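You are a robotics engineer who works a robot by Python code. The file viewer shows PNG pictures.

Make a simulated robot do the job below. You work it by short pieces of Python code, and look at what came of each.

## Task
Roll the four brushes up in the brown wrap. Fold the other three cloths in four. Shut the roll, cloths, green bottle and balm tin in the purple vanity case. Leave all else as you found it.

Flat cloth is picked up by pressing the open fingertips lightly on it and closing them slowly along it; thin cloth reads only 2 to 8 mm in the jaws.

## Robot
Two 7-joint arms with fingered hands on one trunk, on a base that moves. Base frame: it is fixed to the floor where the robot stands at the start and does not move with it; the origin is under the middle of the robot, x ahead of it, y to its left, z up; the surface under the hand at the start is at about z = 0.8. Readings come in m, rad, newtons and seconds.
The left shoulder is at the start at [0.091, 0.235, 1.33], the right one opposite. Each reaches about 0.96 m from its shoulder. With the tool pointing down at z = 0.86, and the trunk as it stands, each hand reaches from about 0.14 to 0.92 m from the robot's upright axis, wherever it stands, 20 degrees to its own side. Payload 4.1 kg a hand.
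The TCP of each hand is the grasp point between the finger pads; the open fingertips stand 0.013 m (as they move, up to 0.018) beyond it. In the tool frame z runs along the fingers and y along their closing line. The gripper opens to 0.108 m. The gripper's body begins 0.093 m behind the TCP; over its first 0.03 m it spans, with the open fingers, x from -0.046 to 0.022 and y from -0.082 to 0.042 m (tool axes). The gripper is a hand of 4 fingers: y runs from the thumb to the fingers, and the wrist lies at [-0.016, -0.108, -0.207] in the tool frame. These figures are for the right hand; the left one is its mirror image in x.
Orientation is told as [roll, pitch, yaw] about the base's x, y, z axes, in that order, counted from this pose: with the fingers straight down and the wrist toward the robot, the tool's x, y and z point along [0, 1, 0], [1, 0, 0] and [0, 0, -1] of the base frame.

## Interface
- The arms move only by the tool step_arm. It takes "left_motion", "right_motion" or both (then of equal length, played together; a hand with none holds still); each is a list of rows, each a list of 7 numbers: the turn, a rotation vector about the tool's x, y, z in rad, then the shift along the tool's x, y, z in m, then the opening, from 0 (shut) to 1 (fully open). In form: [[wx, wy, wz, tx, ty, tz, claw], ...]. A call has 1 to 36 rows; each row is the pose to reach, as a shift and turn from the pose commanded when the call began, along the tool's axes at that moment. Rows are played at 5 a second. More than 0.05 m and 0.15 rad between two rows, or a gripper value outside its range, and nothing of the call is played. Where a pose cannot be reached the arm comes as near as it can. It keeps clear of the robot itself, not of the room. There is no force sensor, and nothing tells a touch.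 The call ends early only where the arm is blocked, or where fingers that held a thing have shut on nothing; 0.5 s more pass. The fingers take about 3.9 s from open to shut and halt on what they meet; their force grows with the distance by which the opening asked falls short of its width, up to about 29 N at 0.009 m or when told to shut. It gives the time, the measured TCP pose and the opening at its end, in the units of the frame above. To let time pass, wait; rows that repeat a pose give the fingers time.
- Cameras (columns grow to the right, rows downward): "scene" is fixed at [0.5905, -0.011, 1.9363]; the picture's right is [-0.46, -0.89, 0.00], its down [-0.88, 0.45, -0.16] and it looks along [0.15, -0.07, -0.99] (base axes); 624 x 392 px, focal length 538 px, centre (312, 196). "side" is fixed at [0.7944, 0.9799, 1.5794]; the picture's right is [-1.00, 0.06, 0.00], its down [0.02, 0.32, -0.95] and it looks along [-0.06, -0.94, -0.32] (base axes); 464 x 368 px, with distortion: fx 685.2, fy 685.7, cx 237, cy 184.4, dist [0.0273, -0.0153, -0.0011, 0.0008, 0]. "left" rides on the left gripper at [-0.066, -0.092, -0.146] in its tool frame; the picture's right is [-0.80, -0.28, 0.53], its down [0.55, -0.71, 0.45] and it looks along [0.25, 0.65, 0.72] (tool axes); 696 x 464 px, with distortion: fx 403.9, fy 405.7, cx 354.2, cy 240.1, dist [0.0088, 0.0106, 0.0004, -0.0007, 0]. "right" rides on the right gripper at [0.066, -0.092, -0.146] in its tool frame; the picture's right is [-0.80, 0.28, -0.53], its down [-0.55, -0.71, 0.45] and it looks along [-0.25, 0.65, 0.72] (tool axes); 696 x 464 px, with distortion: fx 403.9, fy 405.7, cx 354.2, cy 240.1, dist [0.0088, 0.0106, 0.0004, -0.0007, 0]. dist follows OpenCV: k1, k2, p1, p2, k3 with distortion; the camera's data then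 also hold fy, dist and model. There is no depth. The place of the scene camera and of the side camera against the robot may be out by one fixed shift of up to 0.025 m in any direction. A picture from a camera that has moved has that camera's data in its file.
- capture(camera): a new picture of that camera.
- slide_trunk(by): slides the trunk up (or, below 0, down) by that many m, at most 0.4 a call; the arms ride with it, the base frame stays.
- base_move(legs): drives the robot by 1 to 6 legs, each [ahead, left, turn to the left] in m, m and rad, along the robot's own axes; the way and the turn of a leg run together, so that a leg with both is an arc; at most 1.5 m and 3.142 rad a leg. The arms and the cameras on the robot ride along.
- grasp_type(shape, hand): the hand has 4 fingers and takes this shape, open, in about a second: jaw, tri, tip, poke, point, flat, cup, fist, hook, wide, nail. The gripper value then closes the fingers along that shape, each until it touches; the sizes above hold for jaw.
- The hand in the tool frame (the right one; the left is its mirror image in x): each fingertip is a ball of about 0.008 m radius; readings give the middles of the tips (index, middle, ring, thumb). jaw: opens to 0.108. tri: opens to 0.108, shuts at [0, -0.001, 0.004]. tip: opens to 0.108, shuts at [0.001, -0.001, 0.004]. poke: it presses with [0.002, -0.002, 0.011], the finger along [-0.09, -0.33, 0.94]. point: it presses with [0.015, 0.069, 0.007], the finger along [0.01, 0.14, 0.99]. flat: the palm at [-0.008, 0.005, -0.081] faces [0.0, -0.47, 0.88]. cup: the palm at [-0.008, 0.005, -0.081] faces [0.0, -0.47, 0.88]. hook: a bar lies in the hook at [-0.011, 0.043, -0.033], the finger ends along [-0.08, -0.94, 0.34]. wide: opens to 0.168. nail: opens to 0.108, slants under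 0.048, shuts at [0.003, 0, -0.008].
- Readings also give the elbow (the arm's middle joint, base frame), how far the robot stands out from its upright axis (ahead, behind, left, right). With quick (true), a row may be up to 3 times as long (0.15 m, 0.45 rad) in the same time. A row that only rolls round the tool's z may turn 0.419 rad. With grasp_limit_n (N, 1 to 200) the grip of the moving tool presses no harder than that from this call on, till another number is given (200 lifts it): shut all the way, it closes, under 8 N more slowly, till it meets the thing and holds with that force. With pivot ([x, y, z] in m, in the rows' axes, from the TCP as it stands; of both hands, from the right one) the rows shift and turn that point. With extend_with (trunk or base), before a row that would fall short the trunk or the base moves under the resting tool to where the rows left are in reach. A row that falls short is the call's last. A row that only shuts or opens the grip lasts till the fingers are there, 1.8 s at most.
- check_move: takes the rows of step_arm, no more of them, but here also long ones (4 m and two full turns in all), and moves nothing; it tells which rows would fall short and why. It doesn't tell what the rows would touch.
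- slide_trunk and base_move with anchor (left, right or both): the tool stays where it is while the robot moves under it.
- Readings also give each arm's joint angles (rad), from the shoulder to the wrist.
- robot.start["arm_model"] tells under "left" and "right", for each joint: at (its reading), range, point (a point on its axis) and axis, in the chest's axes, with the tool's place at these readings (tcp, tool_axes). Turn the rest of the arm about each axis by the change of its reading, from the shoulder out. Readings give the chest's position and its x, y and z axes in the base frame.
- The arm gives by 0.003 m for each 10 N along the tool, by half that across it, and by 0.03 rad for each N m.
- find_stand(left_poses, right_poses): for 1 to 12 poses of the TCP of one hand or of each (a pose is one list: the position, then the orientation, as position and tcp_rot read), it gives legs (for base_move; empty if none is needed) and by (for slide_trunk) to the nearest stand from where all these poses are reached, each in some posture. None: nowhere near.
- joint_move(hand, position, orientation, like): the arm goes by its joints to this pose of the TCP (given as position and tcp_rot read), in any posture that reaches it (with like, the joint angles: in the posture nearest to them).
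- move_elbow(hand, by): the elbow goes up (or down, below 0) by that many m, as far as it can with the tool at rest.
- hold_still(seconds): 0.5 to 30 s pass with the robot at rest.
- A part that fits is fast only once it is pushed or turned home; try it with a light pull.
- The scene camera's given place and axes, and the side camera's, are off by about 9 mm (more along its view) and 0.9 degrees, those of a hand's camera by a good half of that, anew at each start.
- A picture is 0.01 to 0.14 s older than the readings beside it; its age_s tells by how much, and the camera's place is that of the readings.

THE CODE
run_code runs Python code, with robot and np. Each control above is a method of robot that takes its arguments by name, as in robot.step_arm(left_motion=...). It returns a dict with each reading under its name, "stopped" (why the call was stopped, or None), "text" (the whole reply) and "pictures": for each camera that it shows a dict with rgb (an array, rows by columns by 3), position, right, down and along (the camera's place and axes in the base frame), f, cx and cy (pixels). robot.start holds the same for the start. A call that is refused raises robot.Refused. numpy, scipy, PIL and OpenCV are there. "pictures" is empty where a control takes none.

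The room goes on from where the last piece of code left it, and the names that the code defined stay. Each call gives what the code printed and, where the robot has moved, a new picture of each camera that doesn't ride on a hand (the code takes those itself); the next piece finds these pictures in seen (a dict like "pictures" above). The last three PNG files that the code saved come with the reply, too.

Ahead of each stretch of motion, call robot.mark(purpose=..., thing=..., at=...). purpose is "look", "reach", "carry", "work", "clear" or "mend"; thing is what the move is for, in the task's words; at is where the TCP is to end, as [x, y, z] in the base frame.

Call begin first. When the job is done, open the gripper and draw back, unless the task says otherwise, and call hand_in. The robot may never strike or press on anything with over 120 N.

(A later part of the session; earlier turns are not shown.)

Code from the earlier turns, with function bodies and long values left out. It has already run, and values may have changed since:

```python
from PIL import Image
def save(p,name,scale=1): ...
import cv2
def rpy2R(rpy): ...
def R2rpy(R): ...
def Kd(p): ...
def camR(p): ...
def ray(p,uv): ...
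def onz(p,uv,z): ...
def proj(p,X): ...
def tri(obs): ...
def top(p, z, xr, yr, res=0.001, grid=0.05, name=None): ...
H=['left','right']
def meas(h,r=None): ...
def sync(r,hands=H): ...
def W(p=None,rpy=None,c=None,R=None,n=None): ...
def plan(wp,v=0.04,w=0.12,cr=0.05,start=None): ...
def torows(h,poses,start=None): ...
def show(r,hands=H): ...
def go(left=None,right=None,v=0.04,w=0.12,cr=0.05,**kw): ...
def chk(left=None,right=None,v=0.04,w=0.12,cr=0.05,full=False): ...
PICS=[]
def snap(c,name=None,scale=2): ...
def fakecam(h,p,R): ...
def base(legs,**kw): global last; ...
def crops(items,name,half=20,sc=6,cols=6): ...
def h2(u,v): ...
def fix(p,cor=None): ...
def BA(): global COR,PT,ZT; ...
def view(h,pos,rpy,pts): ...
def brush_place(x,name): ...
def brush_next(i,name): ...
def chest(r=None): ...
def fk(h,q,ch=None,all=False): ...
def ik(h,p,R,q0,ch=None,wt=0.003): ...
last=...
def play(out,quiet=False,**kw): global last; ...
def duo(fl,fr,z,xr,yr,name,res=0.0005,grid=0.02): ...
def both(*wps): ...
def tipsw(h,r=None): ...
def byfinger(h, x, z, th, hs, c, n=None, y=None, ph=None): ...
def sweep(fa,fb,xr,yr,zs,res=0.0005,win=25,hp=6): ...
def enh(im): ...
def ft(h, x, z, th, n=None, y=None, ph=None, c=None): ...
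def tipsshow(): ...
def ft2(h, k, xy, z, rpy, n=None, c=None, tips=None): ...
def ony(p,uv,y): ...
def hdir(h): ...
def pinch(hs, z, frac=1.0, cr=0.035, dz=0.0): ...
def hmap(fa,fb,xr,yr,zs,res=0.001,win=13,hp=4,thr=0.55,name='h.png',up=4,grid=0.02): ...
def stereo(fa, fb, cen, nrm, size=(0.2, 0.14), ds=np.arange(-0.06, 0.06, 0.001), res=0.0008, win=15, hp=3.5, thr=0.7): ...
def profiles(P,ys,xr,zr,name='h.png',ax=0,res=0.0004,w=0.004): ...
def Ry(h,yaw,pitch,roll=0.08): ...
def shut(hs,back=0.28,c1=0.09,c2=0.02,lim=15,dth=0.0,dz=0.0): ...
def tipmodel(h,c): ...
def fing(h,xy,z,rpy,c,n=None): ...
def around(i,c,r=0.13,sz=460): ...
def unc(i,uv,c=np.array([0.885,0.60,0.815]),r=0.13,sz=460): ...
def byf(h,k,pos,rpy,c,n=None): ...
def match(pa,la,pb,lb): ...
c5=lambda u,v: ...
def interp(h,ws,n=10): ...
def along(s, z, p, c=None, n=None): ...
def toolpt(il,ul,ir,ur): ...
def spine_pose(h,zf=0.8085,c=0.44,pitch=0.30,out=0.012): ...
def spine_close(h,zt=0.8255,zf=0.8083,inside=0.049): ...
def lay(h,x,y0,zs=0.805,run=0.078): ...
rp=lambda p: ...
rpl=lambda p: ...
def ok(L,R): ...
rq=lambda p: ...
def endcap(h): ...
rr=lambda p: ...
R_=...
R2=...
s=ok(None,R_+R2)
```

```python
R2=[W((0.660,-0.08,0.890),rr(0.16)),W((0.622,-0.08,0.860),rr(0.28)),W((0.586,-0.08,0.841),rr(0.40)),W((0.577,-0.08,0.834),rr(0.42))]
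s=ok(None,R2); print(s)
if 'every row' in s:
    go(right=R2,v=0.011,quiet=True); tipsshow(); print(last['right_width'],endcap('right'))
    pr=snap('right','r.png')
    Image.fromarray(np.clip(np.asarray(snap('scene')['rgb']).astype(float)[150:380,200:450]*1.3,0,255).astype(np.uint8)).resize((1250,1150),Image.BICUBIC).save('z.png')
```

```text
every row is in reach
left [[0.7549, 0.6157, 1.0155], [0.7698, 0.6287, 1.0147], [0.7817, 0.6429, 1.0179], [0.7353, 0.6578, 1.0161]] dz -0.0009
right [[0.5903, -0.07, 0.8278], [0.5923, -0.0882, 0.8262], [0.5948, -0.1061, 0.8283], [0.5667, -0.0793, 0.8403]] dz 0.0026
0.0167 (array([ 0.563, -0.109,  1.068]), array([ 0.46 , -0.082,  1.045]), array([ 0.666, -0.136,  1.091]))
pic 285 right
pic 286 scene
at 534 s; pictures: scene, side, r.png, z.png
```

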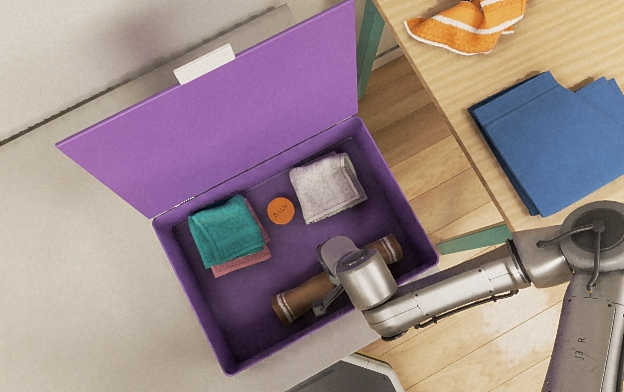

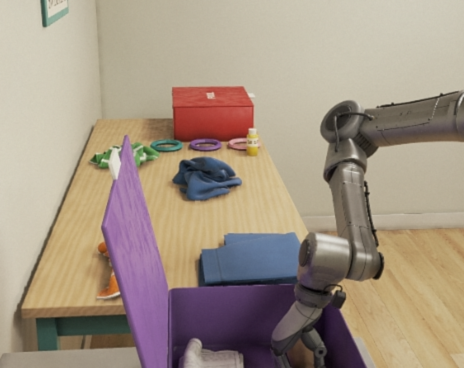

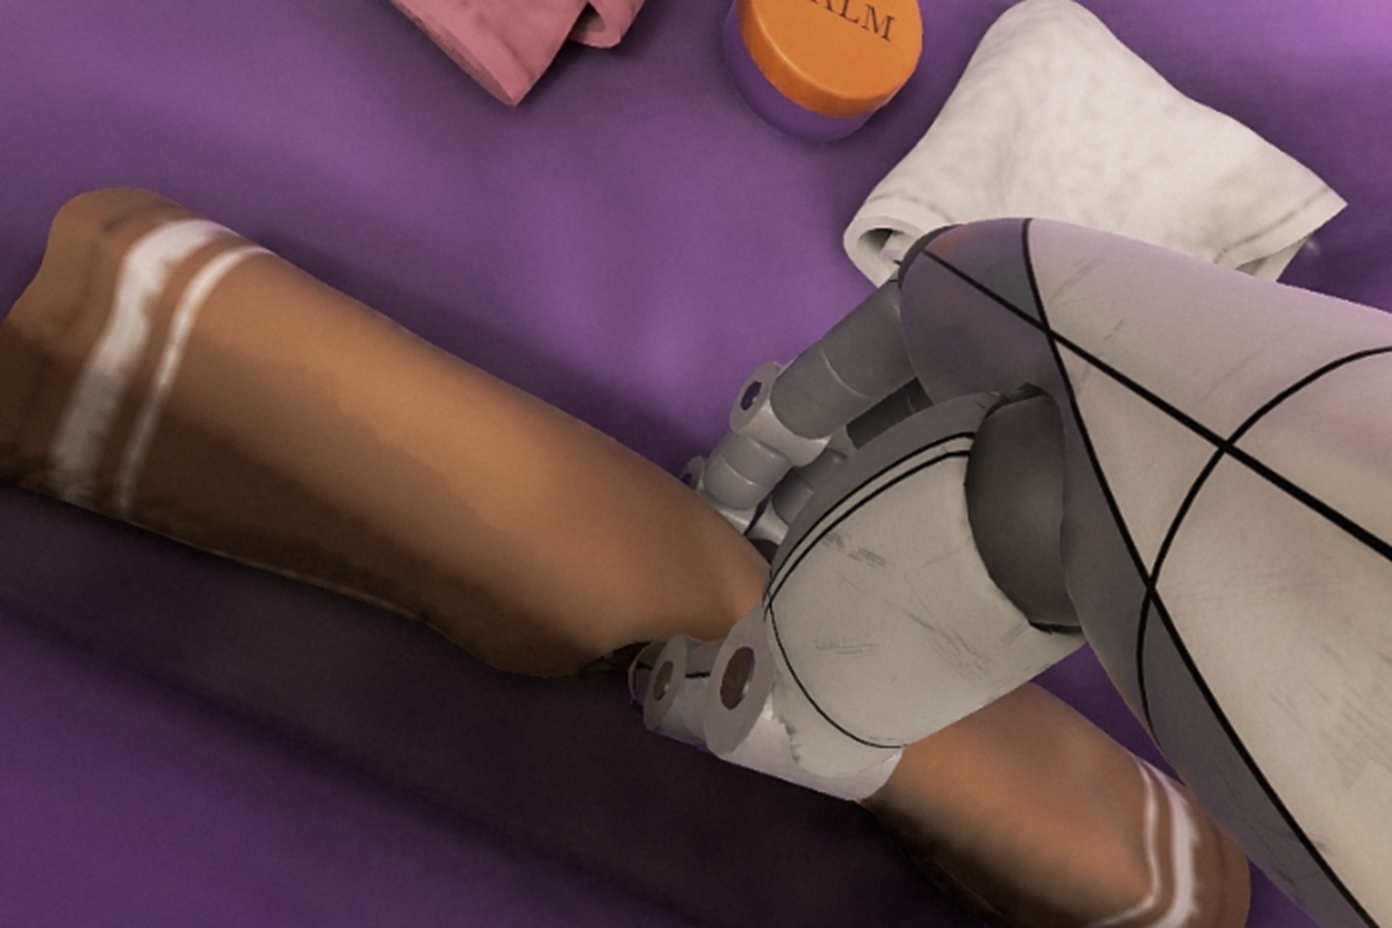

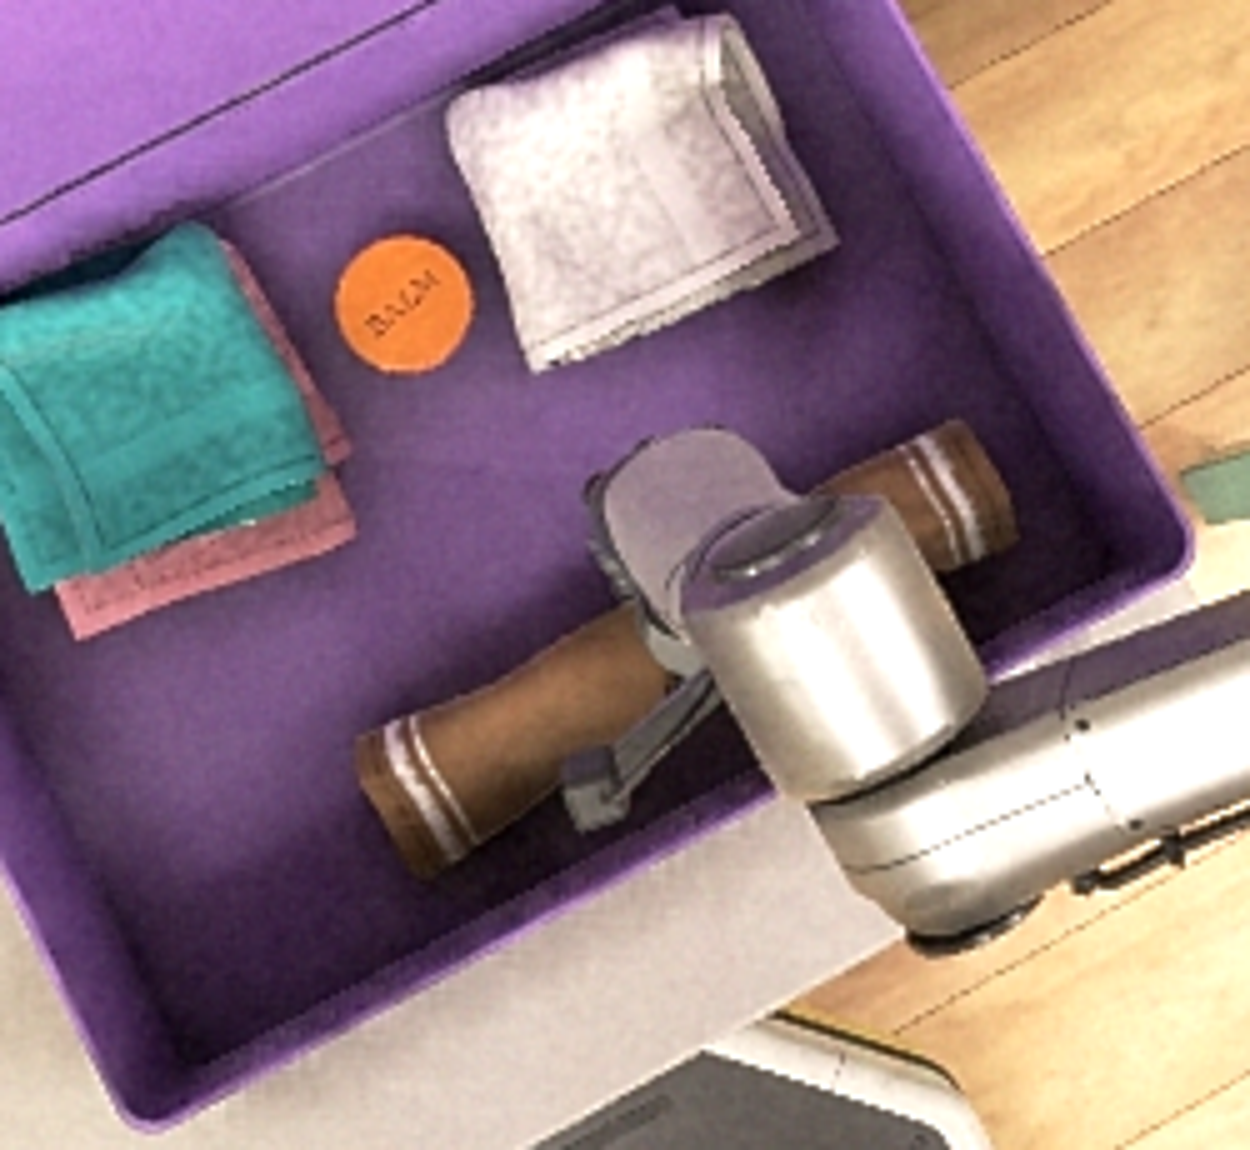

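```python
R_=[W((0.587,-0.08,0.835),c=0.35,n=6),W((0.602,-0.08,0.838),rr(0.40),c=0.72,n=8)]
robot.mark(purpose='clear',thing='brush roll',at=[0.66,-0.14,1.0])
go(right=R_,cr=0.05,quiet=True); tipsshow()
pr=snap('right','r0.png')
go(right=[W((0.612,-0.08,0.88),rr(0.36),c=0.76),W((0.64,-0.09,0.96),rr(0.35))],v=0.02,quiet=True)
pr=snap('right','r.png')
Image.fromarray(np.clip(np.asarray(snap('scene')['rgb']).astype(float)[150:380,200:450]*1.3,0,255).astype(np.uint8)).resize((1250,1150),Image.BICUBIC).save('z.png')
```

```text
left [[0.755, 0.6157, 1.0155], [0.7699, 0.6287, 1.0147], [0.7818, 0.6429, 1.0179], [0.7354, 0.6578, 1.0161]] dz -0.0009
right [[0.6433, -0.071, 0.8174], [0.643, -0.0894, 0.8156], [0.6432, -0.1086, 0.8179], [0.5582, -0.0842, 0.8536]] dz 0.0002
pic 287 right
pic 288 right
pic 289 scene
at 539 s; pictures: scene, side, r0.png, r.png, z.png
```

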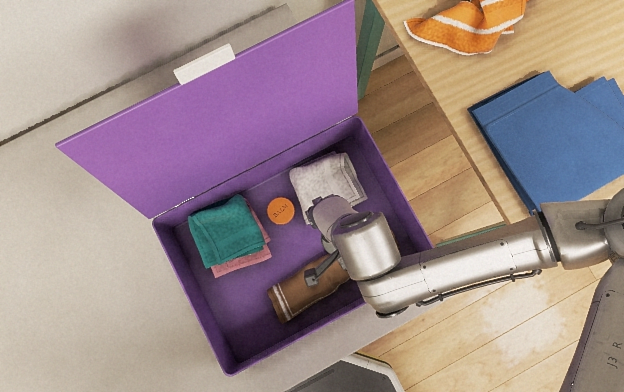

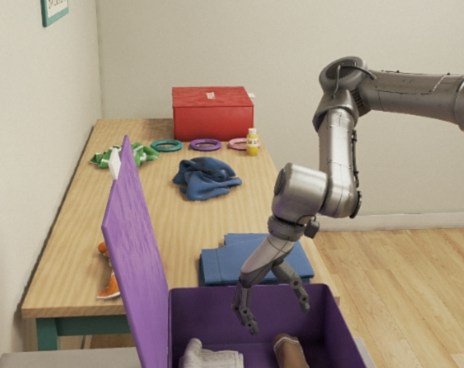

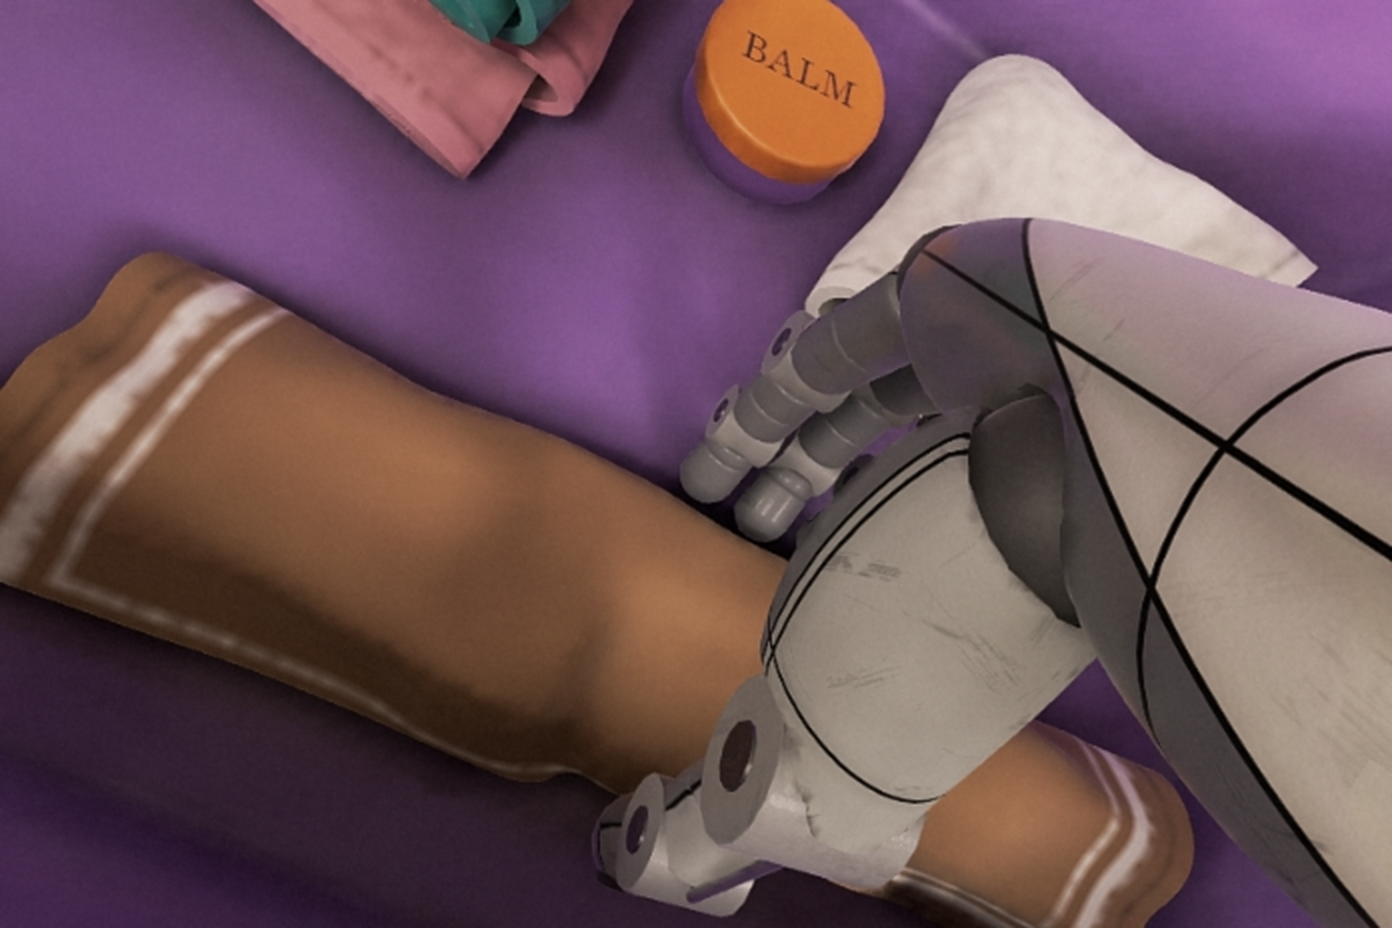

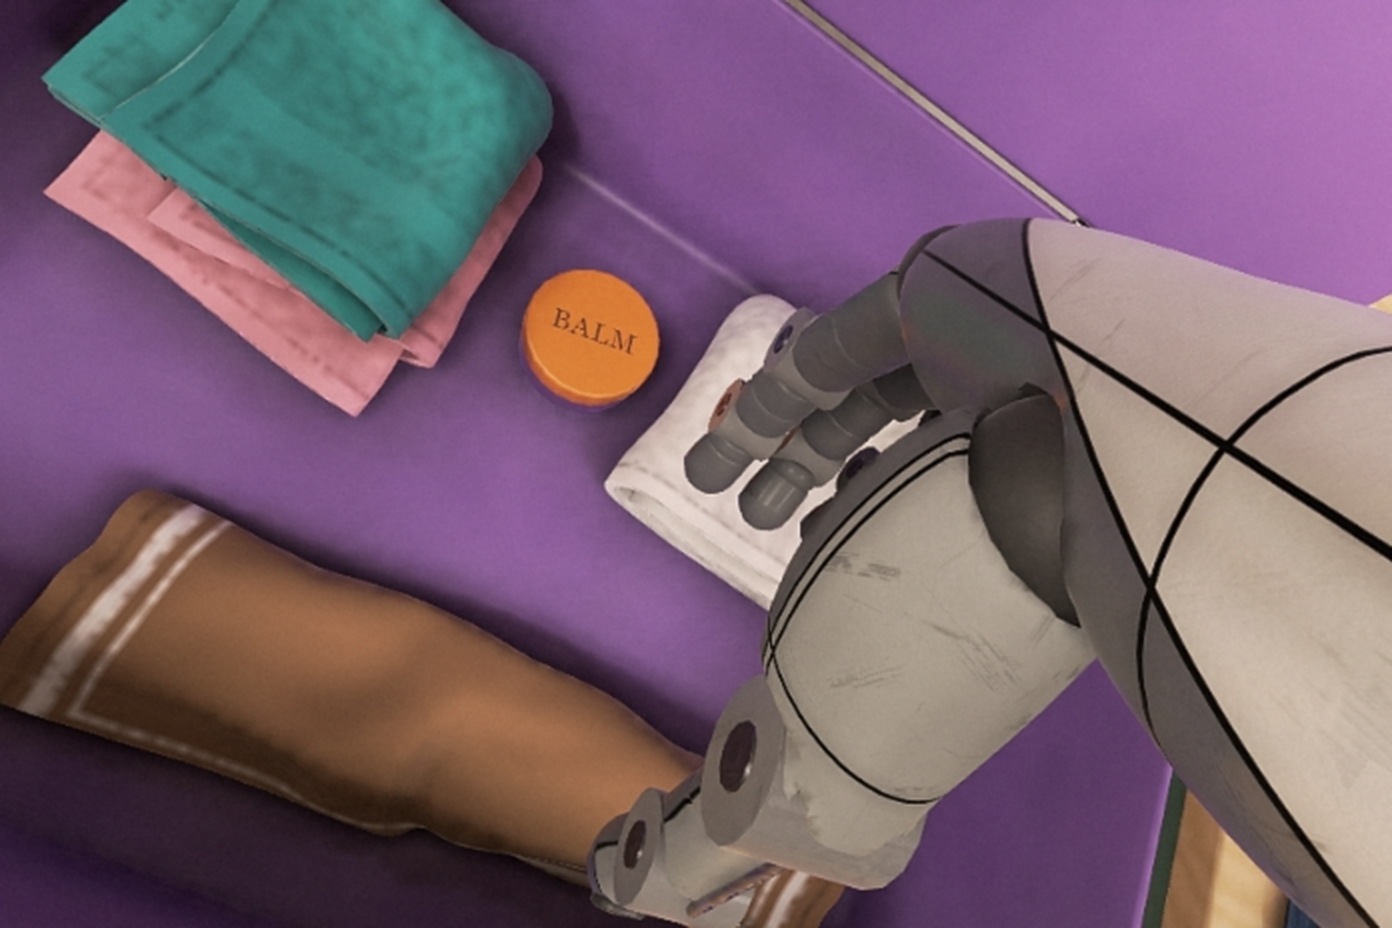

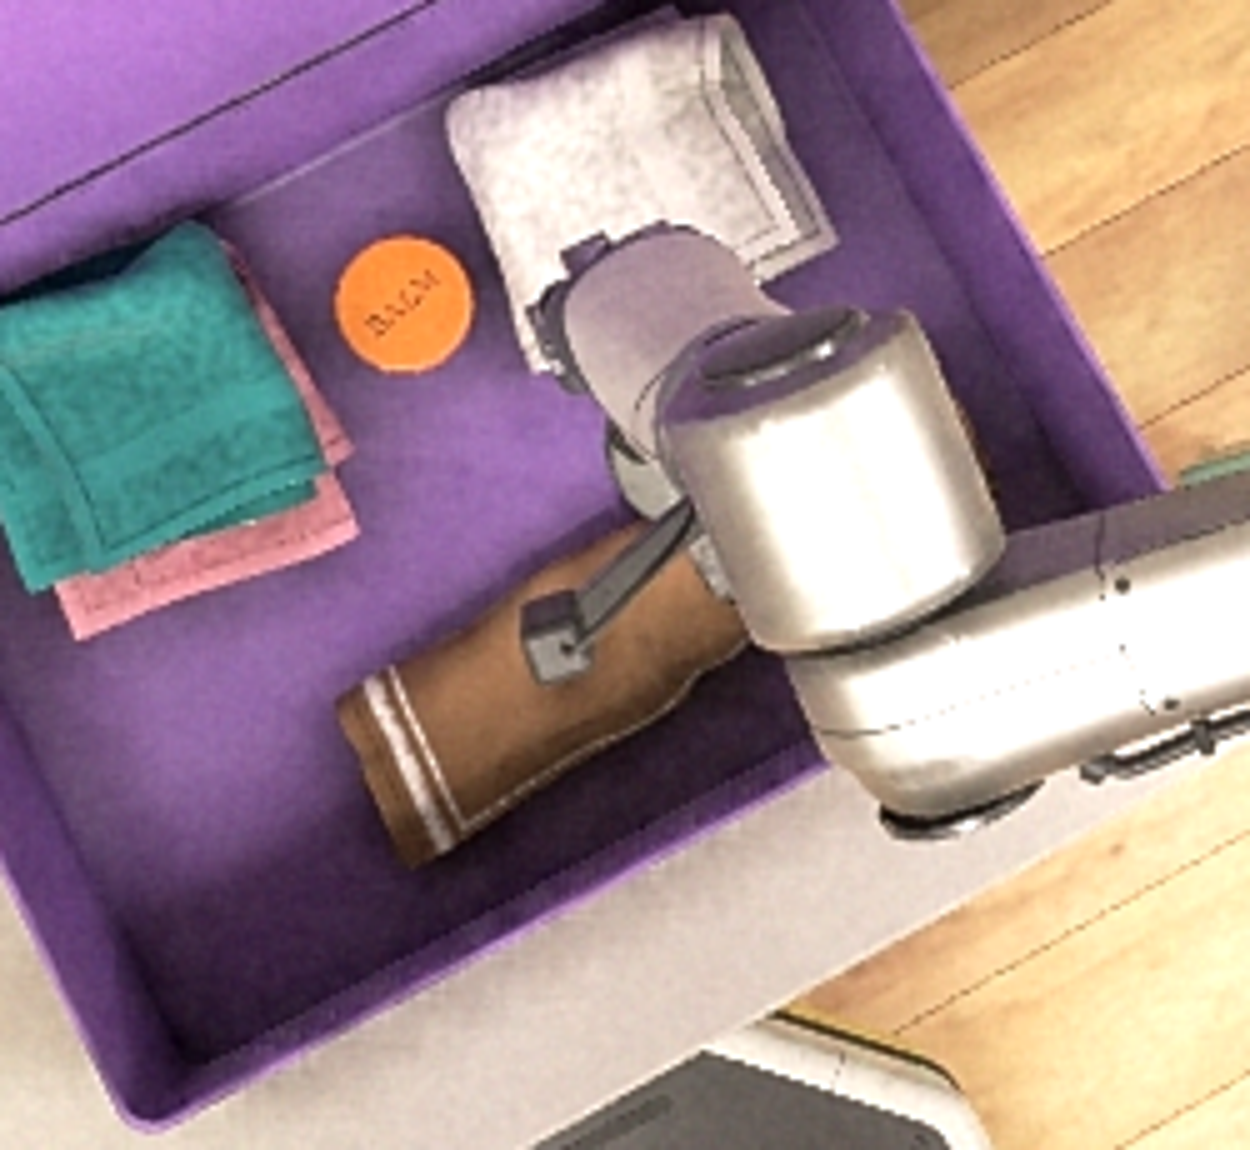

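```python
L_=[W((0.72,0.48,1.03),(-0.06,0,-1.0)),W((0.69,0.27,1.025),(-0.06,0,-1.1))]
R_=[W((0.66,-0.16,1.03),(0.25,0.2,0),c=0.6),W((0.70,-0.22,1.10),(0.45,0.1,0),c=0.5)]
s=ok(L_+[W((0.675,0.0,1.02)),W((0.675,-0.035,0.864))],R_+[W(R_[-1]['p'])]*2); print(s)
if 'every row' in s:
    robot.mark(purpose='carry',thing='green bottle',at=[0.675,-0.035,0.864])
    go(left=L_,right=R_,v=0.035,quiet=True); print(last['left_width'])
    pl=snap('left','l.png'); pr=snap('right','r.png')
    acc=np.mean([np.asarray(snap('scene')['rgb']).astype(float) for _ in range(3)],0)
    Image.fromarray(np.clip(acc[150:380,200:450]*1.4,0,255).astype(np.uint8)).resize((1250,1150),Image.BICUBIC).save('z.png')
```

```text
every row is in reach
0.0281
pic 290 left
pic 291 right
pic 292 scene
pic 293 scene
pic 294 scene
at 543 s; pictures: scene, side, l.png, r.png, z.png
```

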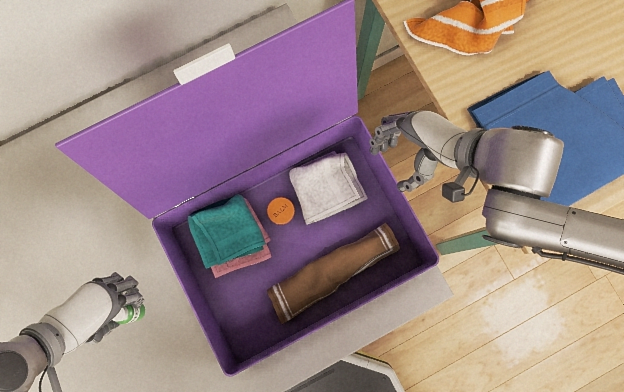

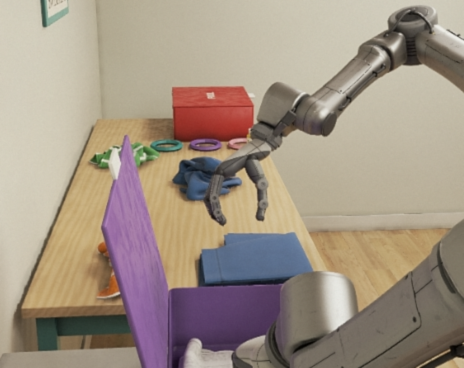

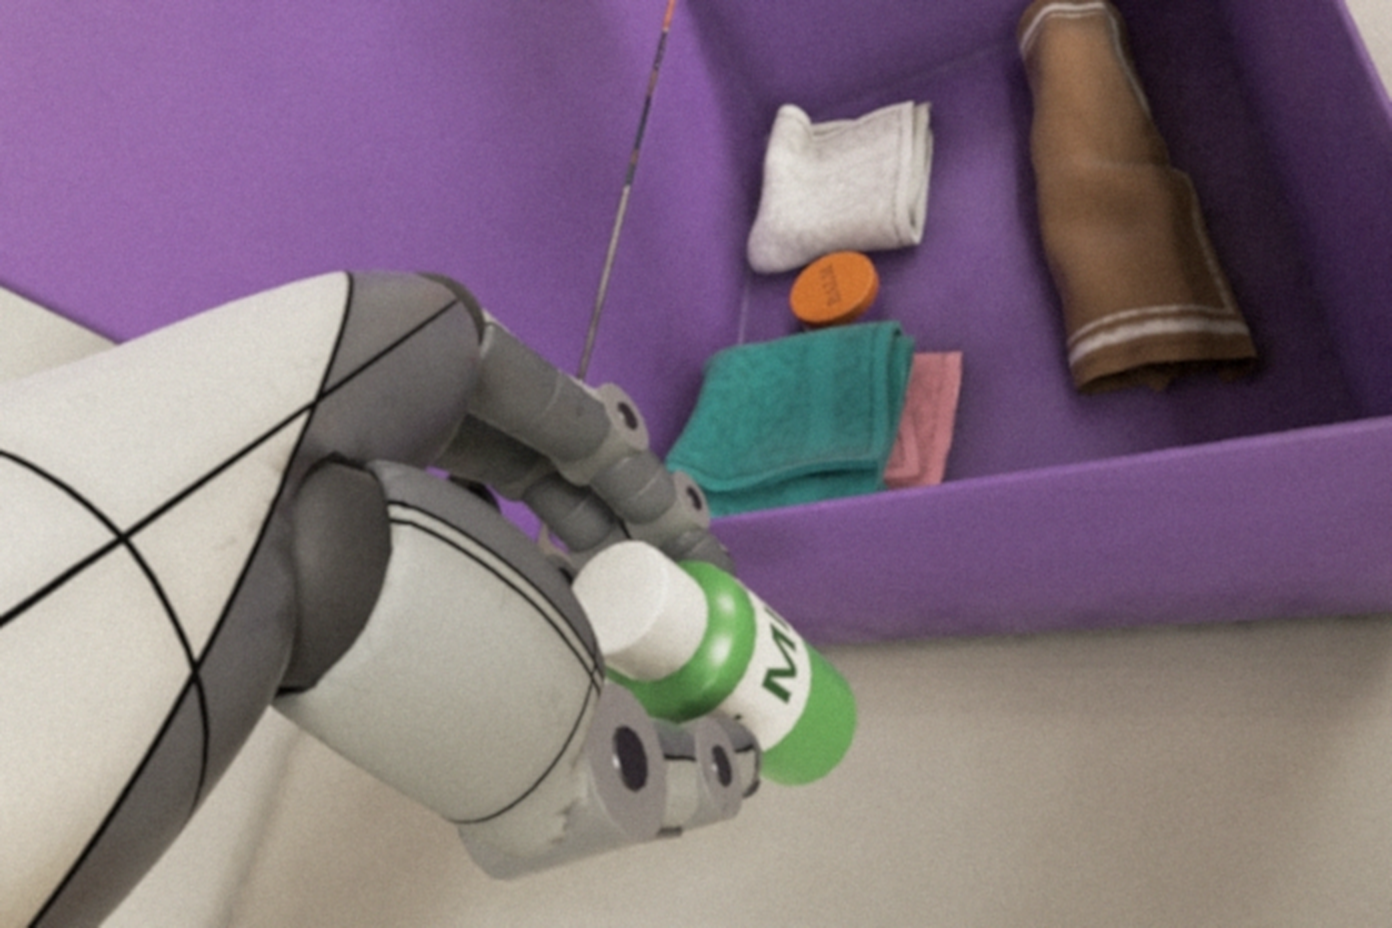

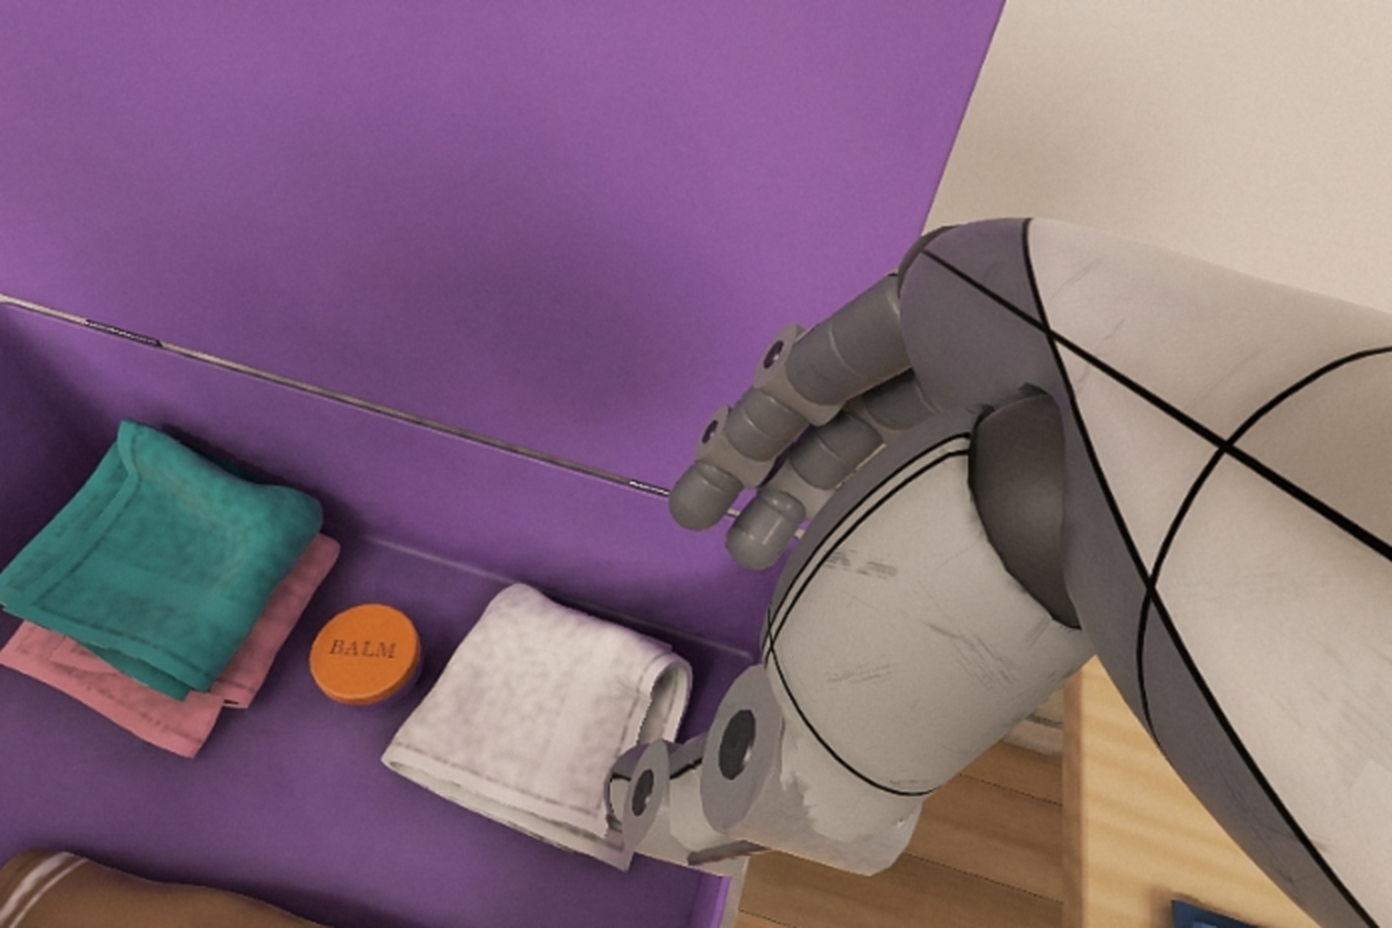

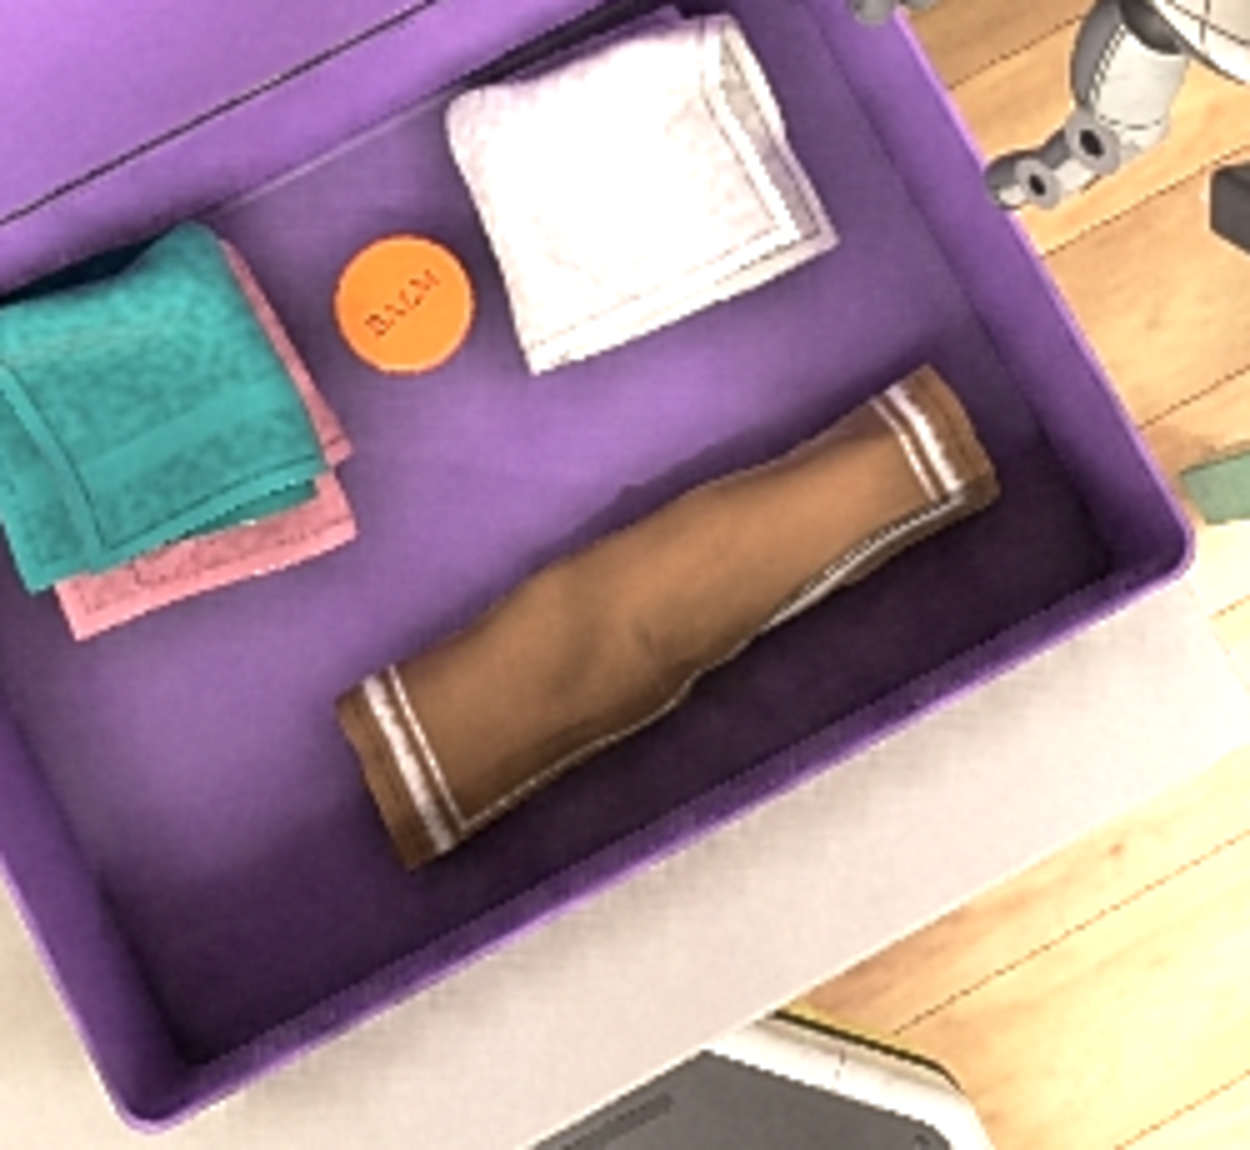

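```python
acc=np.mean([np.asarray(snap('left')['rgb']).astype(float) for _ in range(8)],0)
c=acc[0:215,490:660]; c=np.clip((c/255)**0.6*330-20,0,255).astype(np.uint8)
Image.fromarray(c).resize((1020,1290),Image.BICUBIC).save('z.png')
# earlier views of the roll on the table
cand=[]
for i,p in enumerate(PICS):
    if p['cam'] in H and 60<i<277:
        try: f=fix(p)
        except Exception: continue
        for nm,X in (('L',[0.51,0.54,0.815]),('R',[0.505,0.245,0.815])):
            uv=proj(f,X)[0]
            if 30<uv[0]<666 and 20<uv[1]<444:
                d=np.array(f['position'])-X; cand.append((i,nm,uv.round().tolist(),round(float(np.linalg.norm(d)),2),round(float(np.degrees(np.arcsin(d[2]/np.linalg.norm(d)))))))
print([c for c in cand if c[0]>110])
```

```text
pic 295 left
pic 296 left
pic 297 left
pic 298 left
pic 299 left
pic 300 left
pic 301 left
pic 302 left
[(157, 'L', [548.0, 32.0], 0.65, 14), (159, 'L', [587.0, 93.0], 0.67, 6), (159, 'R', [545.0, 100.0], 0.96, 4), (161, 'L', [289.0, 63.0], 0.4, 29), (164, 'L', [292.0, 60.0], 0.43, 26), (165, 'L', [372.0, 144.0], 0.6, 16), (165, 'R', [375.0, 95.0], 0.89, 11), (166, 'L', [415.0, 197.0], 0.63, 7), (166, 'R', [430.0, 170.0], 0.92, 4), (187, 'R', [568.0, 358.0], 0.86, 26), (189, 'R', [568.0, 358.0], 0.86, 26), (191, 'L', [476.0, 352.0], 0.55, 41), (191, 'R', [489.0, 230.0], 0.78, 27), (193, 'L', [476.0, 353.0], 0.55, 41), (193, 'R', [489.0, 231.0], 0.78, 27), (195, 'L', [476.0, 353.0], 0.55, 41), (195, 'R', [489.0, 231.0], 0.78, 27), (197, 'L', [476.0, 353.0], 0.55, 41), (197, 'R', [489.0, 231.0], 0.78, 27), (199, 'L', [476.0, 353.0], 0.55, 41), (199, 'R', [489.0, 231.0], 0.78, 27), (201, 'L', [463.0, 341.0], 0.5, 41), (201, 'R', [481.0, 217.0], 0.74, 27), (203, 'L', [462.0, 341.0], 0.5, 41), (203, 'R', [480.0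, 217.0], 0.74, 27), (231, 'R', [629.0, 383.0], 0.43, 79), (233, 'R', [629.0, 382.0], 0.43, 79), (235, 'R', [628.0, 382.0], 0.43, 79)]
at 543 s; pictures: z.png
```

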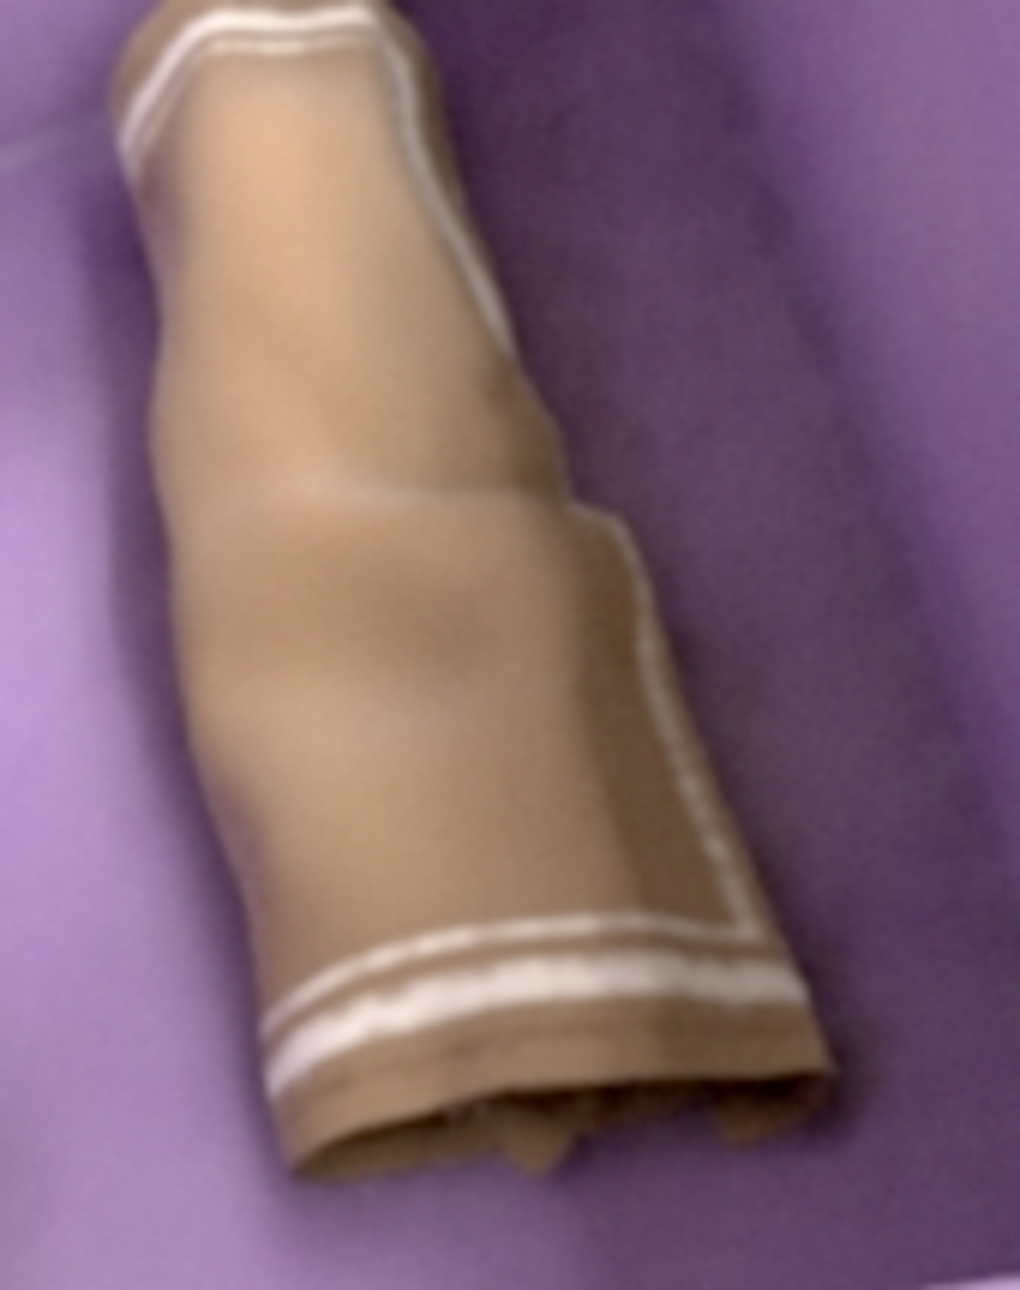

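```python
ims=[]
for i,uv,w in [(161,(289,63),60),(164,(292,60),60),(165,(372,144),40),(166,(415,197),40)]:
    a=np.asarray(PICS[i]['rgb']).astype(float); u,v=uv
    c=a[max(0,v-w):v+w,u-w:u+w]; c=np.clip((c/255)**0.75*280,0,255).astype(np.uint8)
    ims.append(cv2.resize(c,(600,600),interpolation=cv2.INTER_CUBIC))
Image.fromarray(np.vstack([np.hstack(ims[:2]),np.hstack(ims[2:])])).save('z.png')
f=fix(PICS[302]); cv=lambda u,v:(489.6+u/6,v/6-0.4)
for uv,z in [((295,1175),0.808),((835,1072),0.815),((740,1140),0.807),((540,1175),0.808),((570,500),0.815),((160,430),0.82),((440,100),0.815),((112,90),0.815)]:
    print(uv,onz(f,cv(*uv),z).round(3))
fr2=fix(PICS[288]); Z=hmap(f,fr2,(0.53,0.66),(-0.10,0.10),np.arange(0.803,0.86,0.001),win=17,hp=6,thr=0.5,up=5)
```

```text
(295, 1175) [0.622 0.06  0.808]
(835, 1072) [0.546 0.064 0.815]
(740, 1140) [0.559 0.067 0.807]
(540, 1175) [0.586 0.068 0.808]
(570, 500) [ 0.565 -0.072  0.815]
(160, 430) [ 0.631 -0.119  0.82 ]
(440, 100) [ 0.574 -0.198  0.815]
(112, 90) [ 0.636 -0.245  0.815]
at 543 s; pictures: z.png, h.png
```

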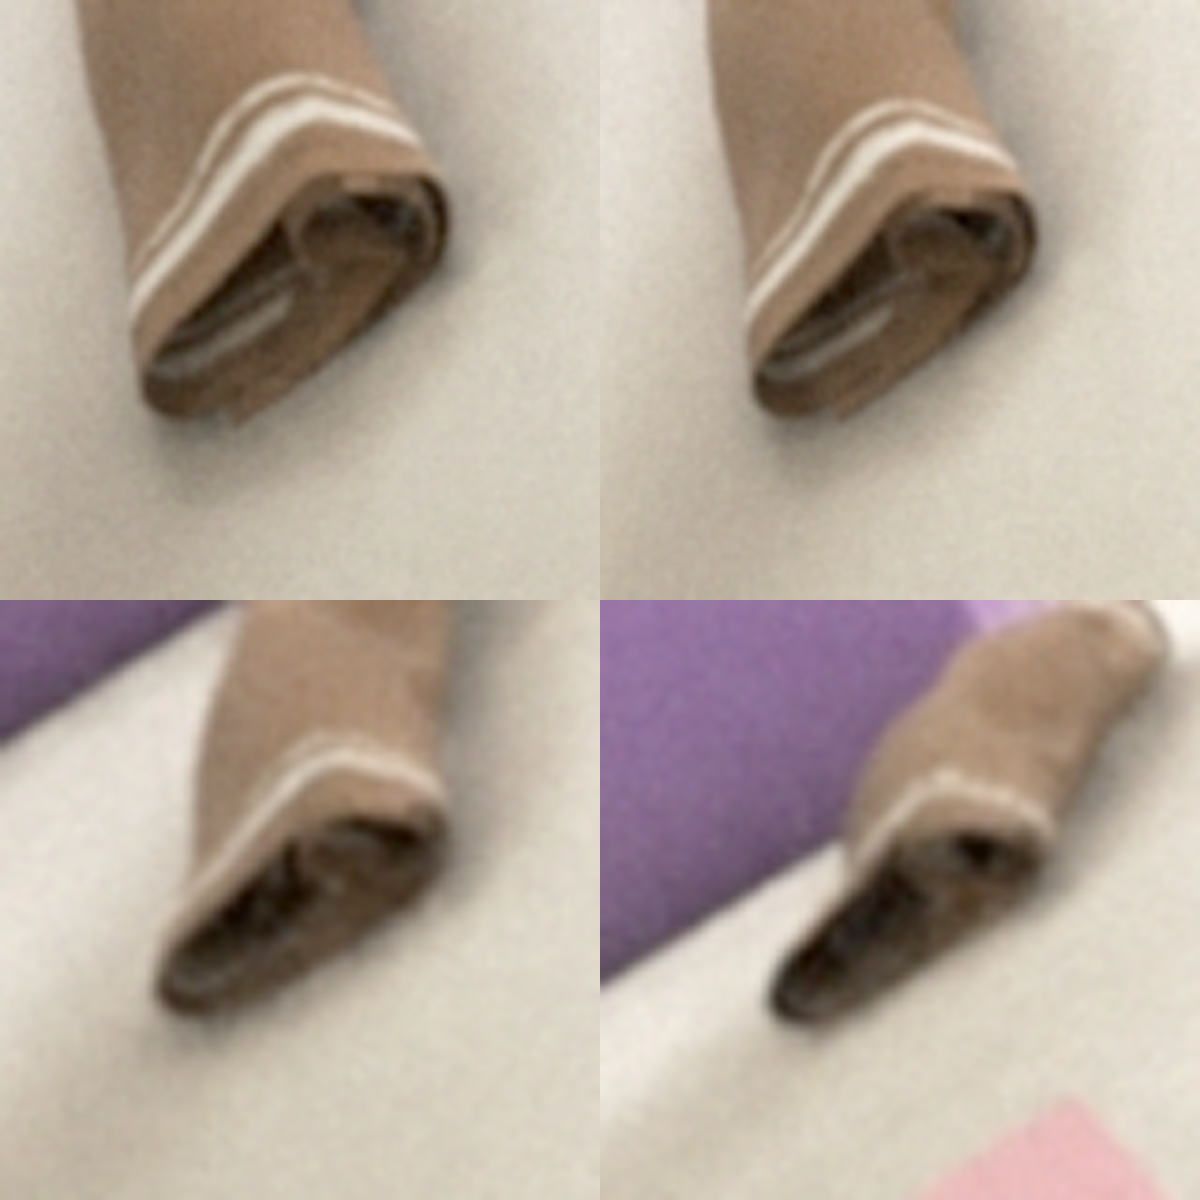

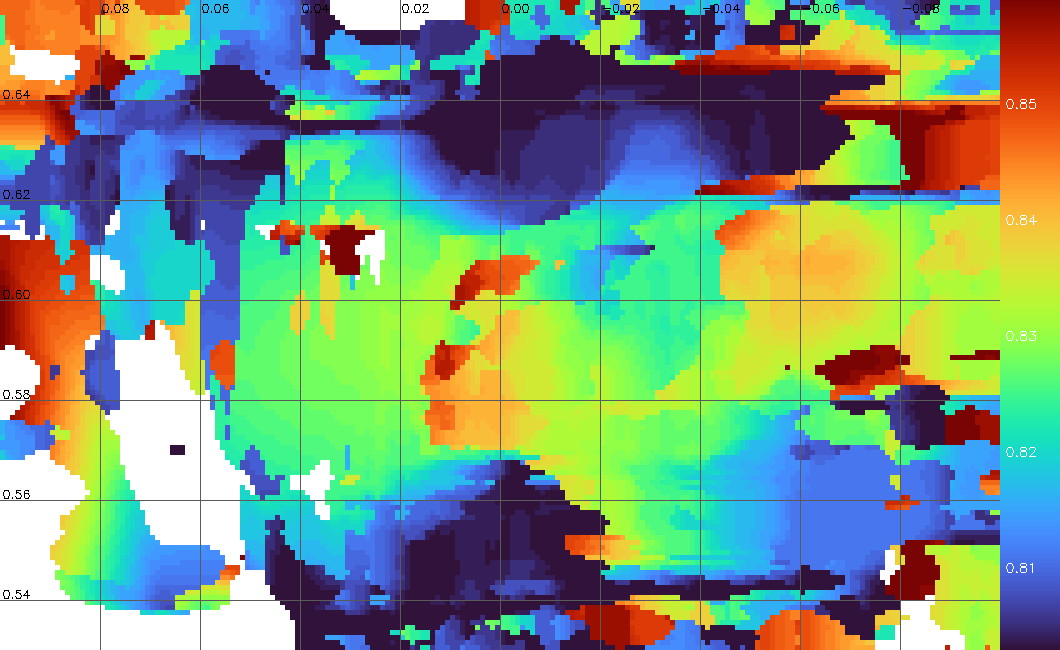

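```python
L_=[W((0.675,0.08,1.025)),W((0.673,-0.02,0.99)),W((0.672,-0.035,0.92)),W((0.672,-0.035,0.872)),W((0.672,-0.035,0.8630),n=3)]
s=ok(L_,None); print(s)
if 'every row' in s:
    go(left=L_,v=0.028,quiet=True); tipsshow(); print(last['left_width'],endcap('left'))
    pl=snap('left','l.png'); pr=snap('right','r.png')
```

```text
every row is in reach
left [[0.6726, -0.0596, 0.8594], [0.69, -0.0505, 0.859], [0.7042, -0.0381, 0.8621], [0.6616, -0.0145, 0.8603]] dz 0.0002
right [[0.7345, -0.2108, 1.0966], [0.7335, -0.2273, 1.0888], [0.735, -0.2452, 1.0842], [0.6638, -0.2219, 1.0992]] dz -0.0001
0.0281 (array([0.648, 0.074, 1.069]), array([0.734, 0.034, 1.123]), array([0.562, 0.114, 1.015]))
pic 303 left
pic 304 right
at 547 s; pictures: scene, side, l.png, r.png
```

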